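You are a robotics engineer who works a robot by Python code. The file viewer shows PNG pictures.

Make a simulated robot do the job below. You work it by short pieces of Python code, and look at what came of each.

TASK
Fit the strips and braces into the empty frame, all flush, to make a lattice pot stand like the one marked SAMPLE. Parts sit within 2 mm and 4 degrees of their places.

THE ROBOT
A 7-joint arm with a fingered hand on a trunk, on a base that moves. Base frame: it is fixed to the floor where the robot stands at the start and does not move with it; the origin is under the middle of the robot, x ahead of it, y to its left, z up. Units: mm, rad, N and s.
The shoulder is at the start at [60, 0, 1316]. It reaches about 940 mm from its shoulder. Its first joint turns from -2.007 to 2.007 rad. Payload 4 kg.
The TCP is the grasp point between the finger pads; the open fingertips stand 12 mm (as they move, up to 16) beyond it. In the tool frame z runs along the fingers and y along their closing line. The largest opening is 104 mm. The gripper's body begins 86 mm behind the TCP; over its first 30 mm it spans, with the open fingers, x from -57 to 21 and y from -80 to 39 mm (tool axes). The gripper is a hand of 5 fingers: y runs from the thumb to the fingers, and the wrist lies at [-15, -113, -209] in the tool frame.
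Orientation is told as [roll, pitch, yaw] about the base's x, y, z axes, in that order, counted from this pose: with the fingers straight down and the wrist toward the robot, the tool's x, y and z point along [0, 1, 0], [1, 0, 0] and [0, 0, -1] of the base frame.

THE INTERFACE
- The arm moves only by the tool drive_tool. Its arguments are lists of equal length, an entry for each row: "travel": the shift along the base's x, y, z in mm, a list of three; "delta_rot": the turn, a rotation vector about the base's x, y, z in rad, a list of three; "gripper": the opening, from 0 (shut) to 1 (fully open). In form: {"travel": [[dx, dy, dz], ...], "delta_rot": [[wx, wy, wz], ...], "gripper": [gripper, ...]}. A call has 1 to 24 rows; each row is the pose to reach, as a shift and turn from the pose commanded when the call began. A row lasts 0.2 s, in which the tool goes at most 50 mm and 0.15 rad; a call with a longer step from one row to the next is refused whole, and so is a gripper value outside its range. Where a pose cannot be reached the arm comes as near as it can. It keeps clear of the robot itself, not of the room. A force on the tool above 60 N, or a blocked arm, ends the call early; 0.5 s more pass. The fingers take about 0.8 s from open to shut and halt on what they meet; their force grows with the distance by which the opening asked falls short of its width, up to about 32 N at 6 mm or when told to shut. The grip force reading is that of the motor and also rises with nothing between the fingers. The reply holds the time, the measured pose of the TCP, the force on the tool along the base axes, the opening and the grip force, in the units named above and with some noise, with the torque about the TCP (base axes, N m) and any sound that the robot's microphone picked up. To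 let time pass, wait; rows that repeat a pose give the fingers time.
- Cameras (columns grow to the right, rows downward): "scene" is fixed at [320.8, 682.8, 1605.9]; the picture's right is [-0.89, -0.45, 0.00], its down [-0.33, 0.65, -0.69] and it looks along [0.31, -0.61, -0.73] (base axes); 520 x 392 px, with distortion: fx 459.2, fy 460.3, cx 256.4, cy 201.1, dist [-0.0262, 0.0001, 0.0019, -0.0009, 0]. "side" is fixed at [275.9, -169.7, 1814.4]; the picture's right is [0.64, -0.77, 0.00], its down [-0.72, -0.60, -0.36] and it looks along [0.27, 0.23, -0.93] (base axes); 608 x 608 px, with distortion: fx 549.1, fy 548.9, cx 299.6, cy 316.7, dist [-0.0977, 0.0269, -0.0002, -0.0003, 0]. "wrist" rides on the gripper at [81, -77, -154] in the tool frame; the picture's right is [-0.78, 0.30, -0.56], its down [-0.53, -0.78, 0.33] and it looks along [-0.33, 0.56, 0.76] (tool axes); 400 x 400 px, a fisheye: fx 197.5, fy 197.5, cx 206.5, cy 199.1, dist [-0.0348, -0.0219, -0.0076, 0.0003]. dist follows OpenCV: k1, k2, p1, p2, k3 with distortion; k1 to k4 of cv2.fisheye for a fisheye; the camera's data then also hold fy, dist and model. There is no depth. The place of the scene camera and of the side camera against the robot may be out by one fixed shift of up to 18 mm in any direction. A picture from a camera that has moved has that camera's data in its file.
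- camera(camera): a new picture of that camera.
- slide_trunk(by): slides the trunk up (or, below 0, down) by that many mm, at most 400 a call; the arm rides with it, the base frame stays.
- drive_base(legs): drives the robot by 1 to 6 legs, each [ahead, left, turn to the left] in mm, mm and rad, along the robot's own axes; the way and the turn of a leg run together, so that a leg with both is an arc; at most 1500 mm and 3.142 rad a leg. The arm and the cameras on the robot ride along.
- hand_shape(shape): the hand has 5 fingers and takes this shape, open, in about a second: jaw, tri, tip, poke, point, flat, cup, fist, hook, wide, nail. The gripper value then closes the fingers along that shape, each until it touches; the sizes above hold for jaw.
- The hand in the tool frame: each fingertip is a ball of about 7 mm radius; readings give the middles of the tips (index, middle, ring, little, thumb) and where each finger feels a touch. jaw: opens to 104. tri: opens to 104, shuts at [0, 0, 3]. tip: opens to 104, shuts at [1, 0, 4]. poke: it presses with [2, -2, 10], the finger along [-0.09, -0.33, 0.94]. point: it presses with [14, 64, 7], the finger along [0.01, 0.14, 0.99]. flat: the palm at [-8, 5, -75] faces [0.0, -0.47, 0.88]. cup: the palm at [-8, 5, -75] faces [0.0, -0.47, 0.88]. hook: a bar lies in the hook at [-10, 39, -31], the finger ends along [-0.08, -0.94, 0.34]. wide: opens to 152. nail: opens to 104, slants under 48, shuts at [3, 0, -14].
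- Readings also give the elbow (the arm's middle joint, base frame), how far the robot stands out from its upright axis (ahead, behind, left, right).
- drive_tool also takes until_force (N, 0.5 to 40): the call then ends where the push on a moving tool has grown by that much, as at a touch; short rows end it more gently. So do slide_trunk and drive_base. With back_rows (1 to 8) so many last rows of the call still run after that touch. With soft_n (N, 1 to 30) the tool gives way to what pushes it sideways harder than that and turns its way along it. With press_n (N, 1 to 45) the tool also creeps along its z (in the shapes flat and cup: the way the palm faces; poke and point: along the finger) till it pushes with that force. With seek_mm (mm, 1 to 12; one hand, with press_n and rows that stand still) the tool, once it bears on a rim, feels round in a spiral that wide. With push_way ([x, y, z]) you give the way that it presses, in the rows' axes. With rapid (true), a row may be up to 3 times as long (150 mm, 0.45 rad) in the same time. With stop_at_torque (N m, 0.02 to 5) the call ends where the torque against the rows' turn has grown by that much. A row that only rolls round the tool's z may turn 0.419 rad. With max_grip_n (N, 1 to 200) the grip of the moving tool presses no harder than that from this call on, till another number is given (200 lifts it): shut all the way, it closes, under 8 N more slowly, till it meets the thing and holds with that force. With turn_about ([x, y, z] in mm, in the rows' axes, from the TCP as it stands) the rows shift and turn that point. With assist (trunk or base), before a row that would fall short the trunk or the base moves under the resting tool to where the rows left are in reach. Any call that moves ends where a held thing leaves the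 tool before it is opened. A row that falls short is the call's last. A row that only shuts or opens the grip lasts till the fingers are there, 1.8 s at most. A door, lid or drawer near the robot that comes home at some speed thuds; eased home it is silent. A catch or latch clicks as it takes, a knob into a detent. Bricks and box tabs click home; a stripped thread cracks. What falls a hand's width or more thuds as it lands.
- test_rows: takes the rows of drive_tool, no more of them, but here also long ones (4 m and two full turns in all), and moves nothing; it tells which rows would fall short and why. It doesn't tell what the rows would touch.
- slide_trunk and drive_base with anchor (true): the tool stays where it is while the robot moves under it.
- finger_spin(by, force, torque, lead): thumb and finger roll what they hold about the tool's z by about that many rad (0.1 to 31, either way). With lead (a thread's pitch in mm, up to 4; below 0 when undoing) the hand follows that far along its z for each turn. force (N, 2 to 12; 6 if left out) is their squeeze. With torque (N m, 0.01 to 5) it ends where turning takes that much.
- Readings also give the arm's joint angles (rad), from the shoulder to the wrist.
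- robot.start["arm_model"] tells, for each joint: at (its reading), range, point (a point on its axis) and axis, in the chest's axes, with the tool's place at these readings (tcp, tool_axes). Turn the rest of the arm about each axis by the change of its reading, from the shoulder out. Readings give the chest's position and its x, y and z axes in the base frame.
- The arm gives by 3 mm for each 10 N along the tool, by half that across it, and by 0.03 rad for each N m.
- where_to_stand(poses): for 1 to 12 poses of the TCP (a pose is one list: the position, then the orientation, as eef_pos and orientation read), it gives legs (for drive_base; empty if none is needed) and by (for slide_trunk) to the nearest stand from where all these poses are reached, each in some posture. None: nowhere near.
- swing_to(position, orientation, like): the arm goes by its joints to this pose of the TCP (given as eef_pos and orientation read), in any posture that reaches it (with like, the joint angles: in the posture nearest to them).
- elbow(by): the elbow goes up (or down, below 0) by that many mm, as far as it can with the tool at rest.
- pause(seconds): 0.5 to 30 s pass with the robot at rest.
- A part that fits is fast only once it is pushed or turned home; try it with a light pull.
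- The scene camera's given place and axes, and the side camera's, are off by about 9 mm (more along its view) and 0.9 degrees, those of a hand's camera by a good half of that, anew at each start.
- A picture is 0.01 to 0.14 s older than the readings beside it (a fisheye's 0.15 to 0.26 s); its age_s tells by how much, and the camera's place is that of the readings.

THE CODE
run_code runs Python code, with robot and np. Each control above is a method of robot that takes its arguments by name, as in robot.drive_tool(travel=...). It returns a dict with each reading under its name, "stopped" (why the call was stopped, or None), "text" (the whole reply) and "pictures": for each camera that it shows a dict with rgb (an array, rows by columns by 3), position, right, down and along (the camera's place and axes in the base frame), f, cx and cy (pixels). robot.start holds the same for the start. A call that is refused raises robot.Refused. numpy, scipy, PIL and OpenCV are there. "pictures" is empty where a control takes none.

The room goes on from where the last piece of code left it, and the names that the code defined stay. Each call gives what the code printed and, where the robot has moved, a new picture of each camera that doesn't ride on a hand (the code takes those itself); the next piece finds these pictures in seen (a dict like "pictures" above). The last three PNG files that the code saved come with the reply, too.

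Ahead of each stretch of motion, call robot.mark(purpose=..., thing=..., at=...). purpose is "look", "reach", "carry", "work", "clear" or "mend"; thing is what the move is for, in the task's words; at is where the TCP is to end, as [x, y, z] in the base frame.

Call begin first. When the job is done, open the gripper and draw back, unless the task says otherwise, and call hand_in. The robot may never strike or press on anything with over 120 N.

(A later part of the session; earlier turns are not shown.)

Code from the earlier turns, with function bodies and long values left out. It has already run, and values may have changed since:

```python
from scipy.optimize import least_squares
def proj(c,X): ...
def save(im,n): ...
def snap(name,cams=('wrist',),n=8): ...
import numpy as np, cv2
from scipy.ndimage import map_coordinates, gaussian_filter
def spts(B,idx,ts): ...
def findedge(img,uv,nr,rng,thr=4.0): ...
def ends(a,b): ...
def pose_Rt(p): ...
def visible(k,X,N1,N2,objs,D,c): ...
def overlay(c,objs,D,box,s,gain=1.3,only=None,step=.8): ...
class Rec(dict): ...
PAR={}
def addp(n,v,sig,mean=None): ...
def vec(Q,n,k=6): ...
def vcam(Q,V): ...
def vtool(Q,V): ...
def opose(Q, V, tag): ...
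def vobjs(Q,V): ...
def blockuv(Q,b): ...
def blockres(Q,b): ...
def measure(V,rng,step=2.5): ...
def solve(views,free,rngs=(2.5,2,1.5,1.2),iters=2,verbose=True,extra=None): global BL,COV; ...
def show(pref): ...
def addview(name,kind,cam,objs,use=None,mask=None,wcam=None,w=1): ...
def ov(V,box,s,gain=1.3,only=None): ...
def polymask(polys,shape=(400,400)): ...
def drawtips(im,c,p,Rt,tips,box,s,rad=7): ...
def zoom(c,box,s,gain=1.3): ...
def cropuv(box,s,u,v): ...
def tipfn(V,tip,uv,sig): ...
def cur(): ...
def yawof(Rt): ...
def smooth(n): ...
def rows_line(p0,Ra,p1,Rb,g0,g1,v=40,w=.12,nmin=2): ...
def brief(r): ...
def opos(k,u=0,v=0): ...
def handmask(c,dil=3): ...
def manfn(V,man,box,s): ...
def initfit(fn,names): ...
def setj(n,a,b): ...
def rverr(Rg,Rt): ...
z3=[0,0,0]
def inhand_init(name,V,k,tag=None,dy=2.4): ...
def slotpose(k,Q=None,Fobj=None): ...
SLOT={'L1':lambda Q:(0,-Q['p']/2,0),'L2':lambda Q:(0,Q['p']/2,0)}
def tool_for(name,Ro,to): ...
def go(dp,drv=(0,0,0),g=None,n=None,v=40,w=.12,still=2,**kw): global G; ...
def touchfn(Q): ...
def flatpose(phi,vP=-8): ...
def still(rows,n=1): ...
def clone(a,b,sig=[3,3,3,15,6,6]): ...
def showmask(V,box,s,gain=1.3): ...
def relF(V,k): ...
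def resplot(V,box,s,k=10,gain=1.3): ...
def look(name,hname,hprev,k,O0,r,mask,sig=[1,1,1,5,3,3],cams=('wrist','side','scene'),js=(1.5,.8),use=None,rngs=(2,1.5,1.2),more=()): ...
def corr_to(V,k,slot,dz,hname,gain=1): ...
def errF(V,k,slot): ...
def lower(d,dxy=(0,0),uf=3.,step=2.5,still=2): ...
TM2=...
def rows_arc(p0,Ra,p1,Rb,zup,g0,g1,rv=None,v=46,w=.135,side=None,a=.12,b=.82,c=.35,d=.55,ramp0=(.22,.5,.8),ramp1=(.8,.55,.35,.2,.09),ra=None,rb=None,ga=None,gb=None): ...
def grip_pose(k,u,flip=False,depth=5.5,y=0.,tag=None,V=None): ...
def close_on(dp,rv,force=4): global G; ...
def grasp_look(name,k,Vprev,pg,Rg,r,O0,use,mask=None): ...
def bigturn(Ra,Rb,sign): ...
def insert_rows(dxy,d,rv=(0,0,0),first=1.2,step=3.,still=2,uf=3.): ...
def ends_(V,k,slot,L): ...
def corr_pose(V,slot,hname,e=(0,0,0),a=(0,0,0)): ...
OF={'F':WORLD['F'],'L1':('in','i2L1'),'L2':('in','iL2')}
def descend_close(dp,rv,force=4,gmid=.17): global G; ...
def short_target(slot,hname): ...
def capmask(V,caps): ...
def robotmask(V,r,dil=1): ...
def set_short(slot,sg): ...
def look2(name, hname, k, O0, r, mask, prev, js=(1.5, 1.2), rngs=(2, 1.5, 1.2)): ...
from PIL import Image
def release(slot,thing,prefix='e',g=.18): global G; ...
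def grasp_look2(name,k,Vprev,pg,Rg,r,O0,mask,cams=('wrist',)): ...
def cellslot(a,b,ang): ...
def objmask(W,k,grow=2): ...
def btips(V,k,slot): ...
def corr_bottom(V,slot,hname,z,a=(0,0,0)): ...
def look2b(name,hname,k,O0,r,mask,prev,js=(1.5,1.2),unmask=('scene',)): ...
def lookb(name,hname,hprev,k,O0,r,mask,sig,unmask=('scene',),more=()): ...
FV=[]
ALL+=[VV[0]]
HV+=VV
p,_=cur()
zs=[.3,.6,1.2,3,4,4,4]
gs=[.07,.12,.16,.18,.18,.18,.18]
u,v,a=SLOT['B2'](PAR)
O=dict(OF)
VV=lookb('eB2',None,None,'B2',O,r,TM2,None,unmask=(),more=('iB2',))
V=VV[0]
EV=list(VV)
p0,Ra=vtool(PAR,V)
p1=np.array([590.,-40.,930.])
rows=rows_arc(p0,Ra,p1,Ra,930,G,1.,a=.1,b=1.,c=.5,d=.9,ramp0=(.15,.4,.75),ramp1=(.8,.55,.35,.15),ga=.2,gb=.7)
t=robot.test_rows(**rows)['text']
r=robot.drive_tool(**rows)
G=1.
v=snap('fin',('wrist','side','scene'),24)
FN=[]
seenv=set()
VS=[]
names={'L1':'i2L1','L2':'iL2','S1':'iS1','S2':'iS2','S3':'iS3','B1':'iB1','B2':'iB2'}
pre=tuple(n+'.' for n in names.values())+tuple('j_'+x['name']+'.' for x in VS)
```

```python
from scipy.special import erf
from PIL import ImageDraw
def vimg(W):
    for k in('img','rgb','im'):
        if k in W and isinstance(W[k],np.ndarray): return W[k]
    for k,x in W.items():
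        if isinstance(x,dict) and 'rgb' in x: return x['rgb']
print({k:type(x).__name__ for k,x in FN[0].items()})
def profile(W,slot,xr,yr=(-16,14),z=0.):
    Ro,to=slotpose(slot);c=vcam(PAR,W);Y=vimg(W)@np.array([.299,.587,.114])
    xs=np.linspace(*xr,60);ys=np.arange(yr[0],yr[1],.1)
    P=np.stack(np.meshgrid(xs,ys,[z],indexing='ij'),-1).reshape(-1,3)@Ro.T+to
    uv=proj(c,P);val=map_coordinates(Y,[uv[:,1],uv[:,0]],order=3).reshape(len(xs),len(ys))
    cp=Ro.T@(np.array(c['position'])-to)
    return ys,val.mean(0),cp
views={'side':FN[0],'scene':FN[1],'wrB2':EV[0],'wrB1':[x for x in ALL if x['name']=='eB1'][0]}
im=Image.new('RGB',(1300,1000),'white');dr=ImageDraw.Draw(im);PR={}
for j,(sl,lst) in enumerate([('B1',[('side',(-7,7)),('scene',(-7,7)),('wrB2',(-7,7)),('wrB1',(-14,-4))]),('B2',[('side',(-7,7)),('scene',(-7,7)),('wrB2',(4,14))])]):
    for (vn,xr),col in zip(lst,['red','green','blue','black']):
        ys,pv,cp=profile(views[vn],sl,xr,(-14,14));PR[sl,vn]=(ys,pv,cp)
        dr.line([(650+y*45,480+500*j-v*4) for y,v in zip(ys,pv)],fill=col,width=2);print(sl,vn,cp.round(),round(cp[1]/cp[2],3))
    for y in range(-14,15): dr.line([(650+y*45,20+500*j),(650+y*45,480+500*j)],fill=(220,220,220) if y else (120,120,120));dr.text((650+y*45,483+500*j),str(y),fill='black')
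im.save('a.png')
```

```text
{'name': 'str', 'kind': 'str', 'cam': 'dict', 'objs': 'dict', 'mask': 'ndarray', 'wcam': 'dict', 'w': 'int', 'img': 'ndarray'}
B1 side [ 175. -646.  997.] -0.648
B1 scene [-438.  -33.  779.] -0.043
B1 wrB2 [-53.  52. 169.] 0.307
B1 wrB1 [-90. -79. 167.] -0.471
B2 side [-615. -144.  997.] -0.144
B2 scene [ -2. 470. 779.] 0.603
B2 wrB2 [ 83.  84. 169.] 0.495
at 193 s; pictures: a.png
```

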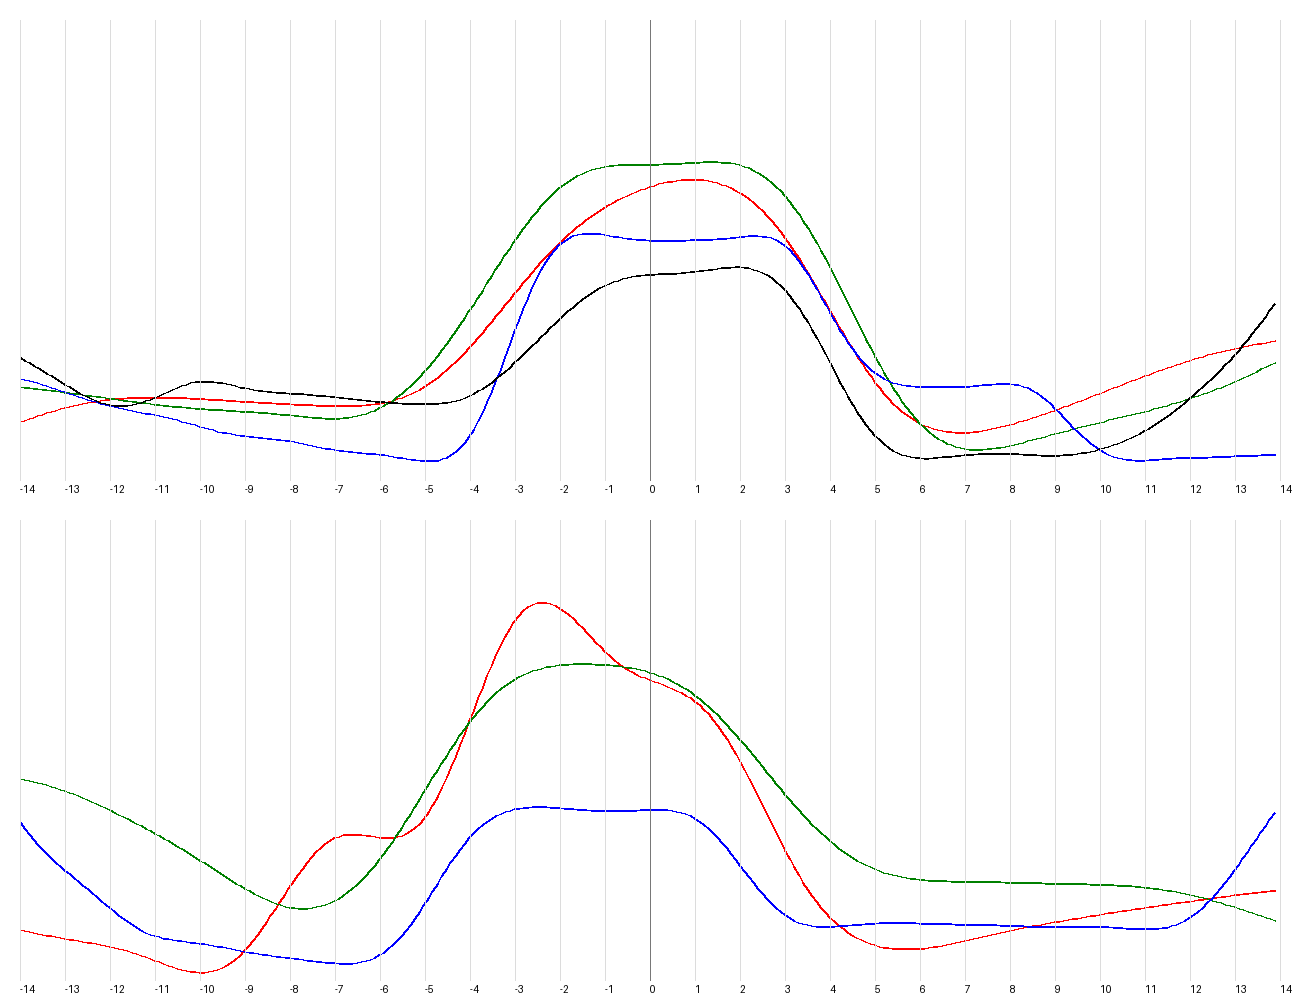

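```python
def fitprof(sl,gam,ret=False):
    keys=[k for k in PR if k[0]==sl]
    def resid(x):
        c,up,roll,w=x[:4];out=[]
        for i,k in enumerate(keys):
            ys,pv,cp=PR[k];s,a=x[4+2*i],x[5+2*i]
            app=lambda y,z:cp[1]+(y-cp[1])*cp[2]/(cp[2]-z)
            e=[app(c-w/2,up),app(c+w/2,up)];sg=np.sign(cp[1]);eb=app(c+sg*w/2+roll*19.2,up-19.2)
            E=sorted(e+([eb] if (eb-e[int(sg>0)])*sg>.3 and abs(eb-c)<9.5 else []))
            m=(ys>E[0]-2.8)&(ys<E[-1]+2.8) if False else MK[k]
            y=ys[m];st=lambda t:(1+a)*.5*erf((y-t)/s/2**.5)-a*.5*erf((y-t)/(1.8*s)/2**.5)
            A=np.c_[np.ones_like(y),np.stack([st(t) for t in E],1)]
            v=(pv[m]/80)**gam;wt=1/(gam*np.maximum(pv[m]/80,.25)**(gam-1))
            co=np.linalg.lstsq(A*wt[:,None],v*wt,rcond=None)[0];out.append((A@co-v)*wt*80/3/np.sqrt(15));out.append([(a-.3)/.5])
        return np.r_[np.concatenate(out),(w-7)/.3,roll/.05]
    x0=np.r_[(.4 if sl=='B1' else -1.),0,0,7,np.ravel([[1.3 if k[1][0]=='s' else .7,.3] for k in keys])]
    s=least_squares(resid,x0,diff_step=1e-3,x_scale=np.r_[1,1,.03,1,np.ones(len(x0)-4)]);C=np.linalg.pinv(s.jac.T@s.jac)
    print(sl,'gamma',gam,'across %.2f up %.2f roll %.3f width %.2f'%tuple(s.x[:4]),'sd',np.sqrt(np.diag(C))[:3].round(2),'cost %.1f'%s.cost)
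MK={k:(PR[k][0]>lo)&(PR[k][0]<hi) for k,(lo,hi) in {('B1','side'):(-8,7.5),('B1','scene'):(-7.5,7.5),('B1','wrB2'):(-5.5,11.5),('B1','wrB1'):(-6,7),('B2','side'):(-10.5,6.5),('B2','scene'):(-8,7),('B2','wrB2'):(-7.5,6)}.items()}
for g in(1.,1.6,2.2):
    for sl in('B1','B2'): fitprof(sl,g)
```

```text
B1 gamma 1.0 across 0.57 up 0.12 roll 0.008 width 7.15 sd [0.07 0.16 0.02] cost 6.9
B2 gamma 1.0 across -1.12 up 0.46 roll -0.074 width 6.75 sd [0.09 0.24 0.02] cost 19.0
B1 gamma 1.6 across 0.54 up 0.01 roll 0.010 width 6.71 sd [0.07 0.15 0.02] cost 6.7
B2 gamma 1.6 across -1.14 up 0.18 roll -0.061 width 6.45 sd [0.08 0.2  0.02] cost 18.9
B1 gamma 2.2 across 0.53 up -0.06 roll 0.007 width 6.38 sd [0.07 0.14 0.03] cost 9.5
B2 gamma 2.2 across -1.15 up 0.06 roll -0.053 width 6.19 sd [0.07 0.18 0.02] cost 20.2
at 193 s; pictures: none, as the robot has not moved
```

```python
def profc(W,slot,xr,yr,f):
    Ro,to=slotpose(slot);c=vcam(PAR,W);Y=f(vimg(W))
    xs=np.linspace(*xr,40);ys=np.arange(yr[0],yr[1],.1)
    P=np.stack(np.meshgrid(xs,ys,[0.],indexing='ij'),-1).reshape(-1,3)@Ro.T+to
    uv=proj(c,P);return ys,map_coordinates(Y,[uv[:,1],uv[:,0]],order=3).reshape(len(xs),len(ys)).mean(0),Ro.T@(np.array(c['position'])-to)
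im=Image.new('RGB',(1300,1000),'white');dr=ImageDraw.Draw(im)
for j,(vn,xr) in enumerate([('wrB2',(7.5,11)),('scene',(-5,5))]):
    for f,col in[(lambda I:I@np.array([.299,.587,.114]),'black'),(lambda I:I[...,0],'red'),(lambda I:I[...,0]-I[...,1],'magenta')]:
        ys,pv,cp=profc(views[vn],'B2',xr,(-2,22),f);dr.line([(150+y*45,440+500*j-v*7) for y,v in zip(ys,pv)],fill=col,width=2)
    for y in range(-2,23): dr.line([(150+y*45,20+500*j),(150+y*45,480+500*j)],fill=(220,220,220));dr.text((150+y*45,483+500*j),str(y),fill='black')
    for roll,col in((0,'green'),(-.06,'blue'),(.06,'orange')):
        eb=cp[1]+(-1.13+3.4+roll*19.2-cp[1])*cp[2]/(cp[2]+19.);dr.line([(150+eb*45,20+500*j),(150+eb*45,480+500*j)],fill=col,width=2);print(vn,roll,round(eb,2))
im.save('a.png')
def rect_(W,slot,g=3.):
    Ro,to=slotpose(slot);c=vcam(PAR,W);xs=np.arange(-30,30,.1);P=np.stack(np.meshgrid(xs,xs,[0.],indexing='xy'),-1).reshape(-1,3)@Ro.T+to;uv=proj(c,P);I=vimg(W)
    return np.stack([map_coordinates(I[...,i],[uv[:,1],uv[:,0]],order=3).reshape(600,600) for i in range(3)],-1)
Image.fromarray((255*(np.hstack([rect_(views[v],'B2') for v in('wrB2','scene','side')]).clip(0,255)/255)**.55).astype(np.uint8)).save('b.png')
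```

```text
wrB2 0 10.5
wrB2 -0.06 9.46
wrB2 0.06 11.53
scene 0 13.39
scene -0.06 12.27
scene 0.06 14.52
at 193 s; pictures: a.png, b.png
```

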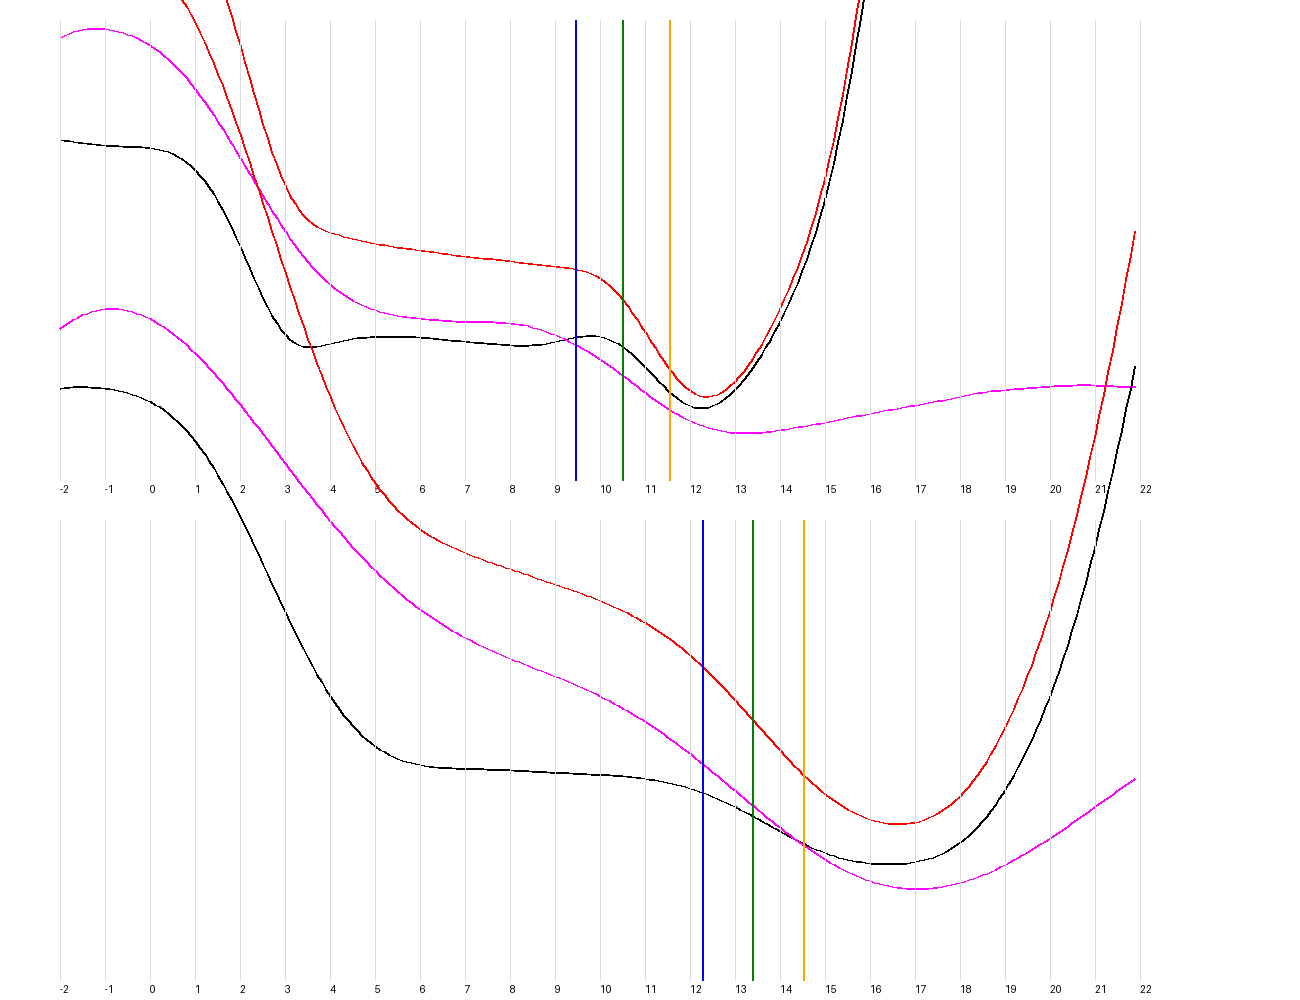

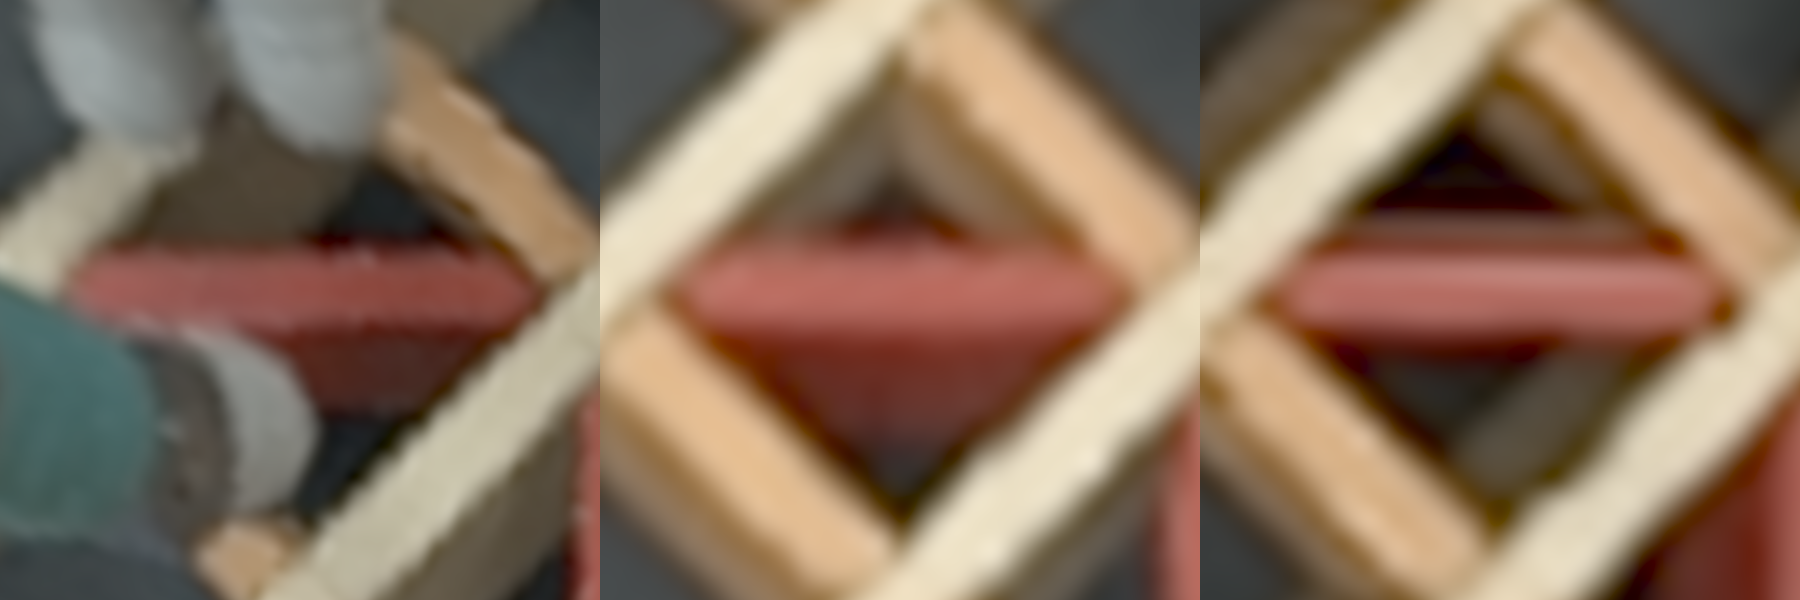

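Request:
hand_in()

```text
Handed in.
```

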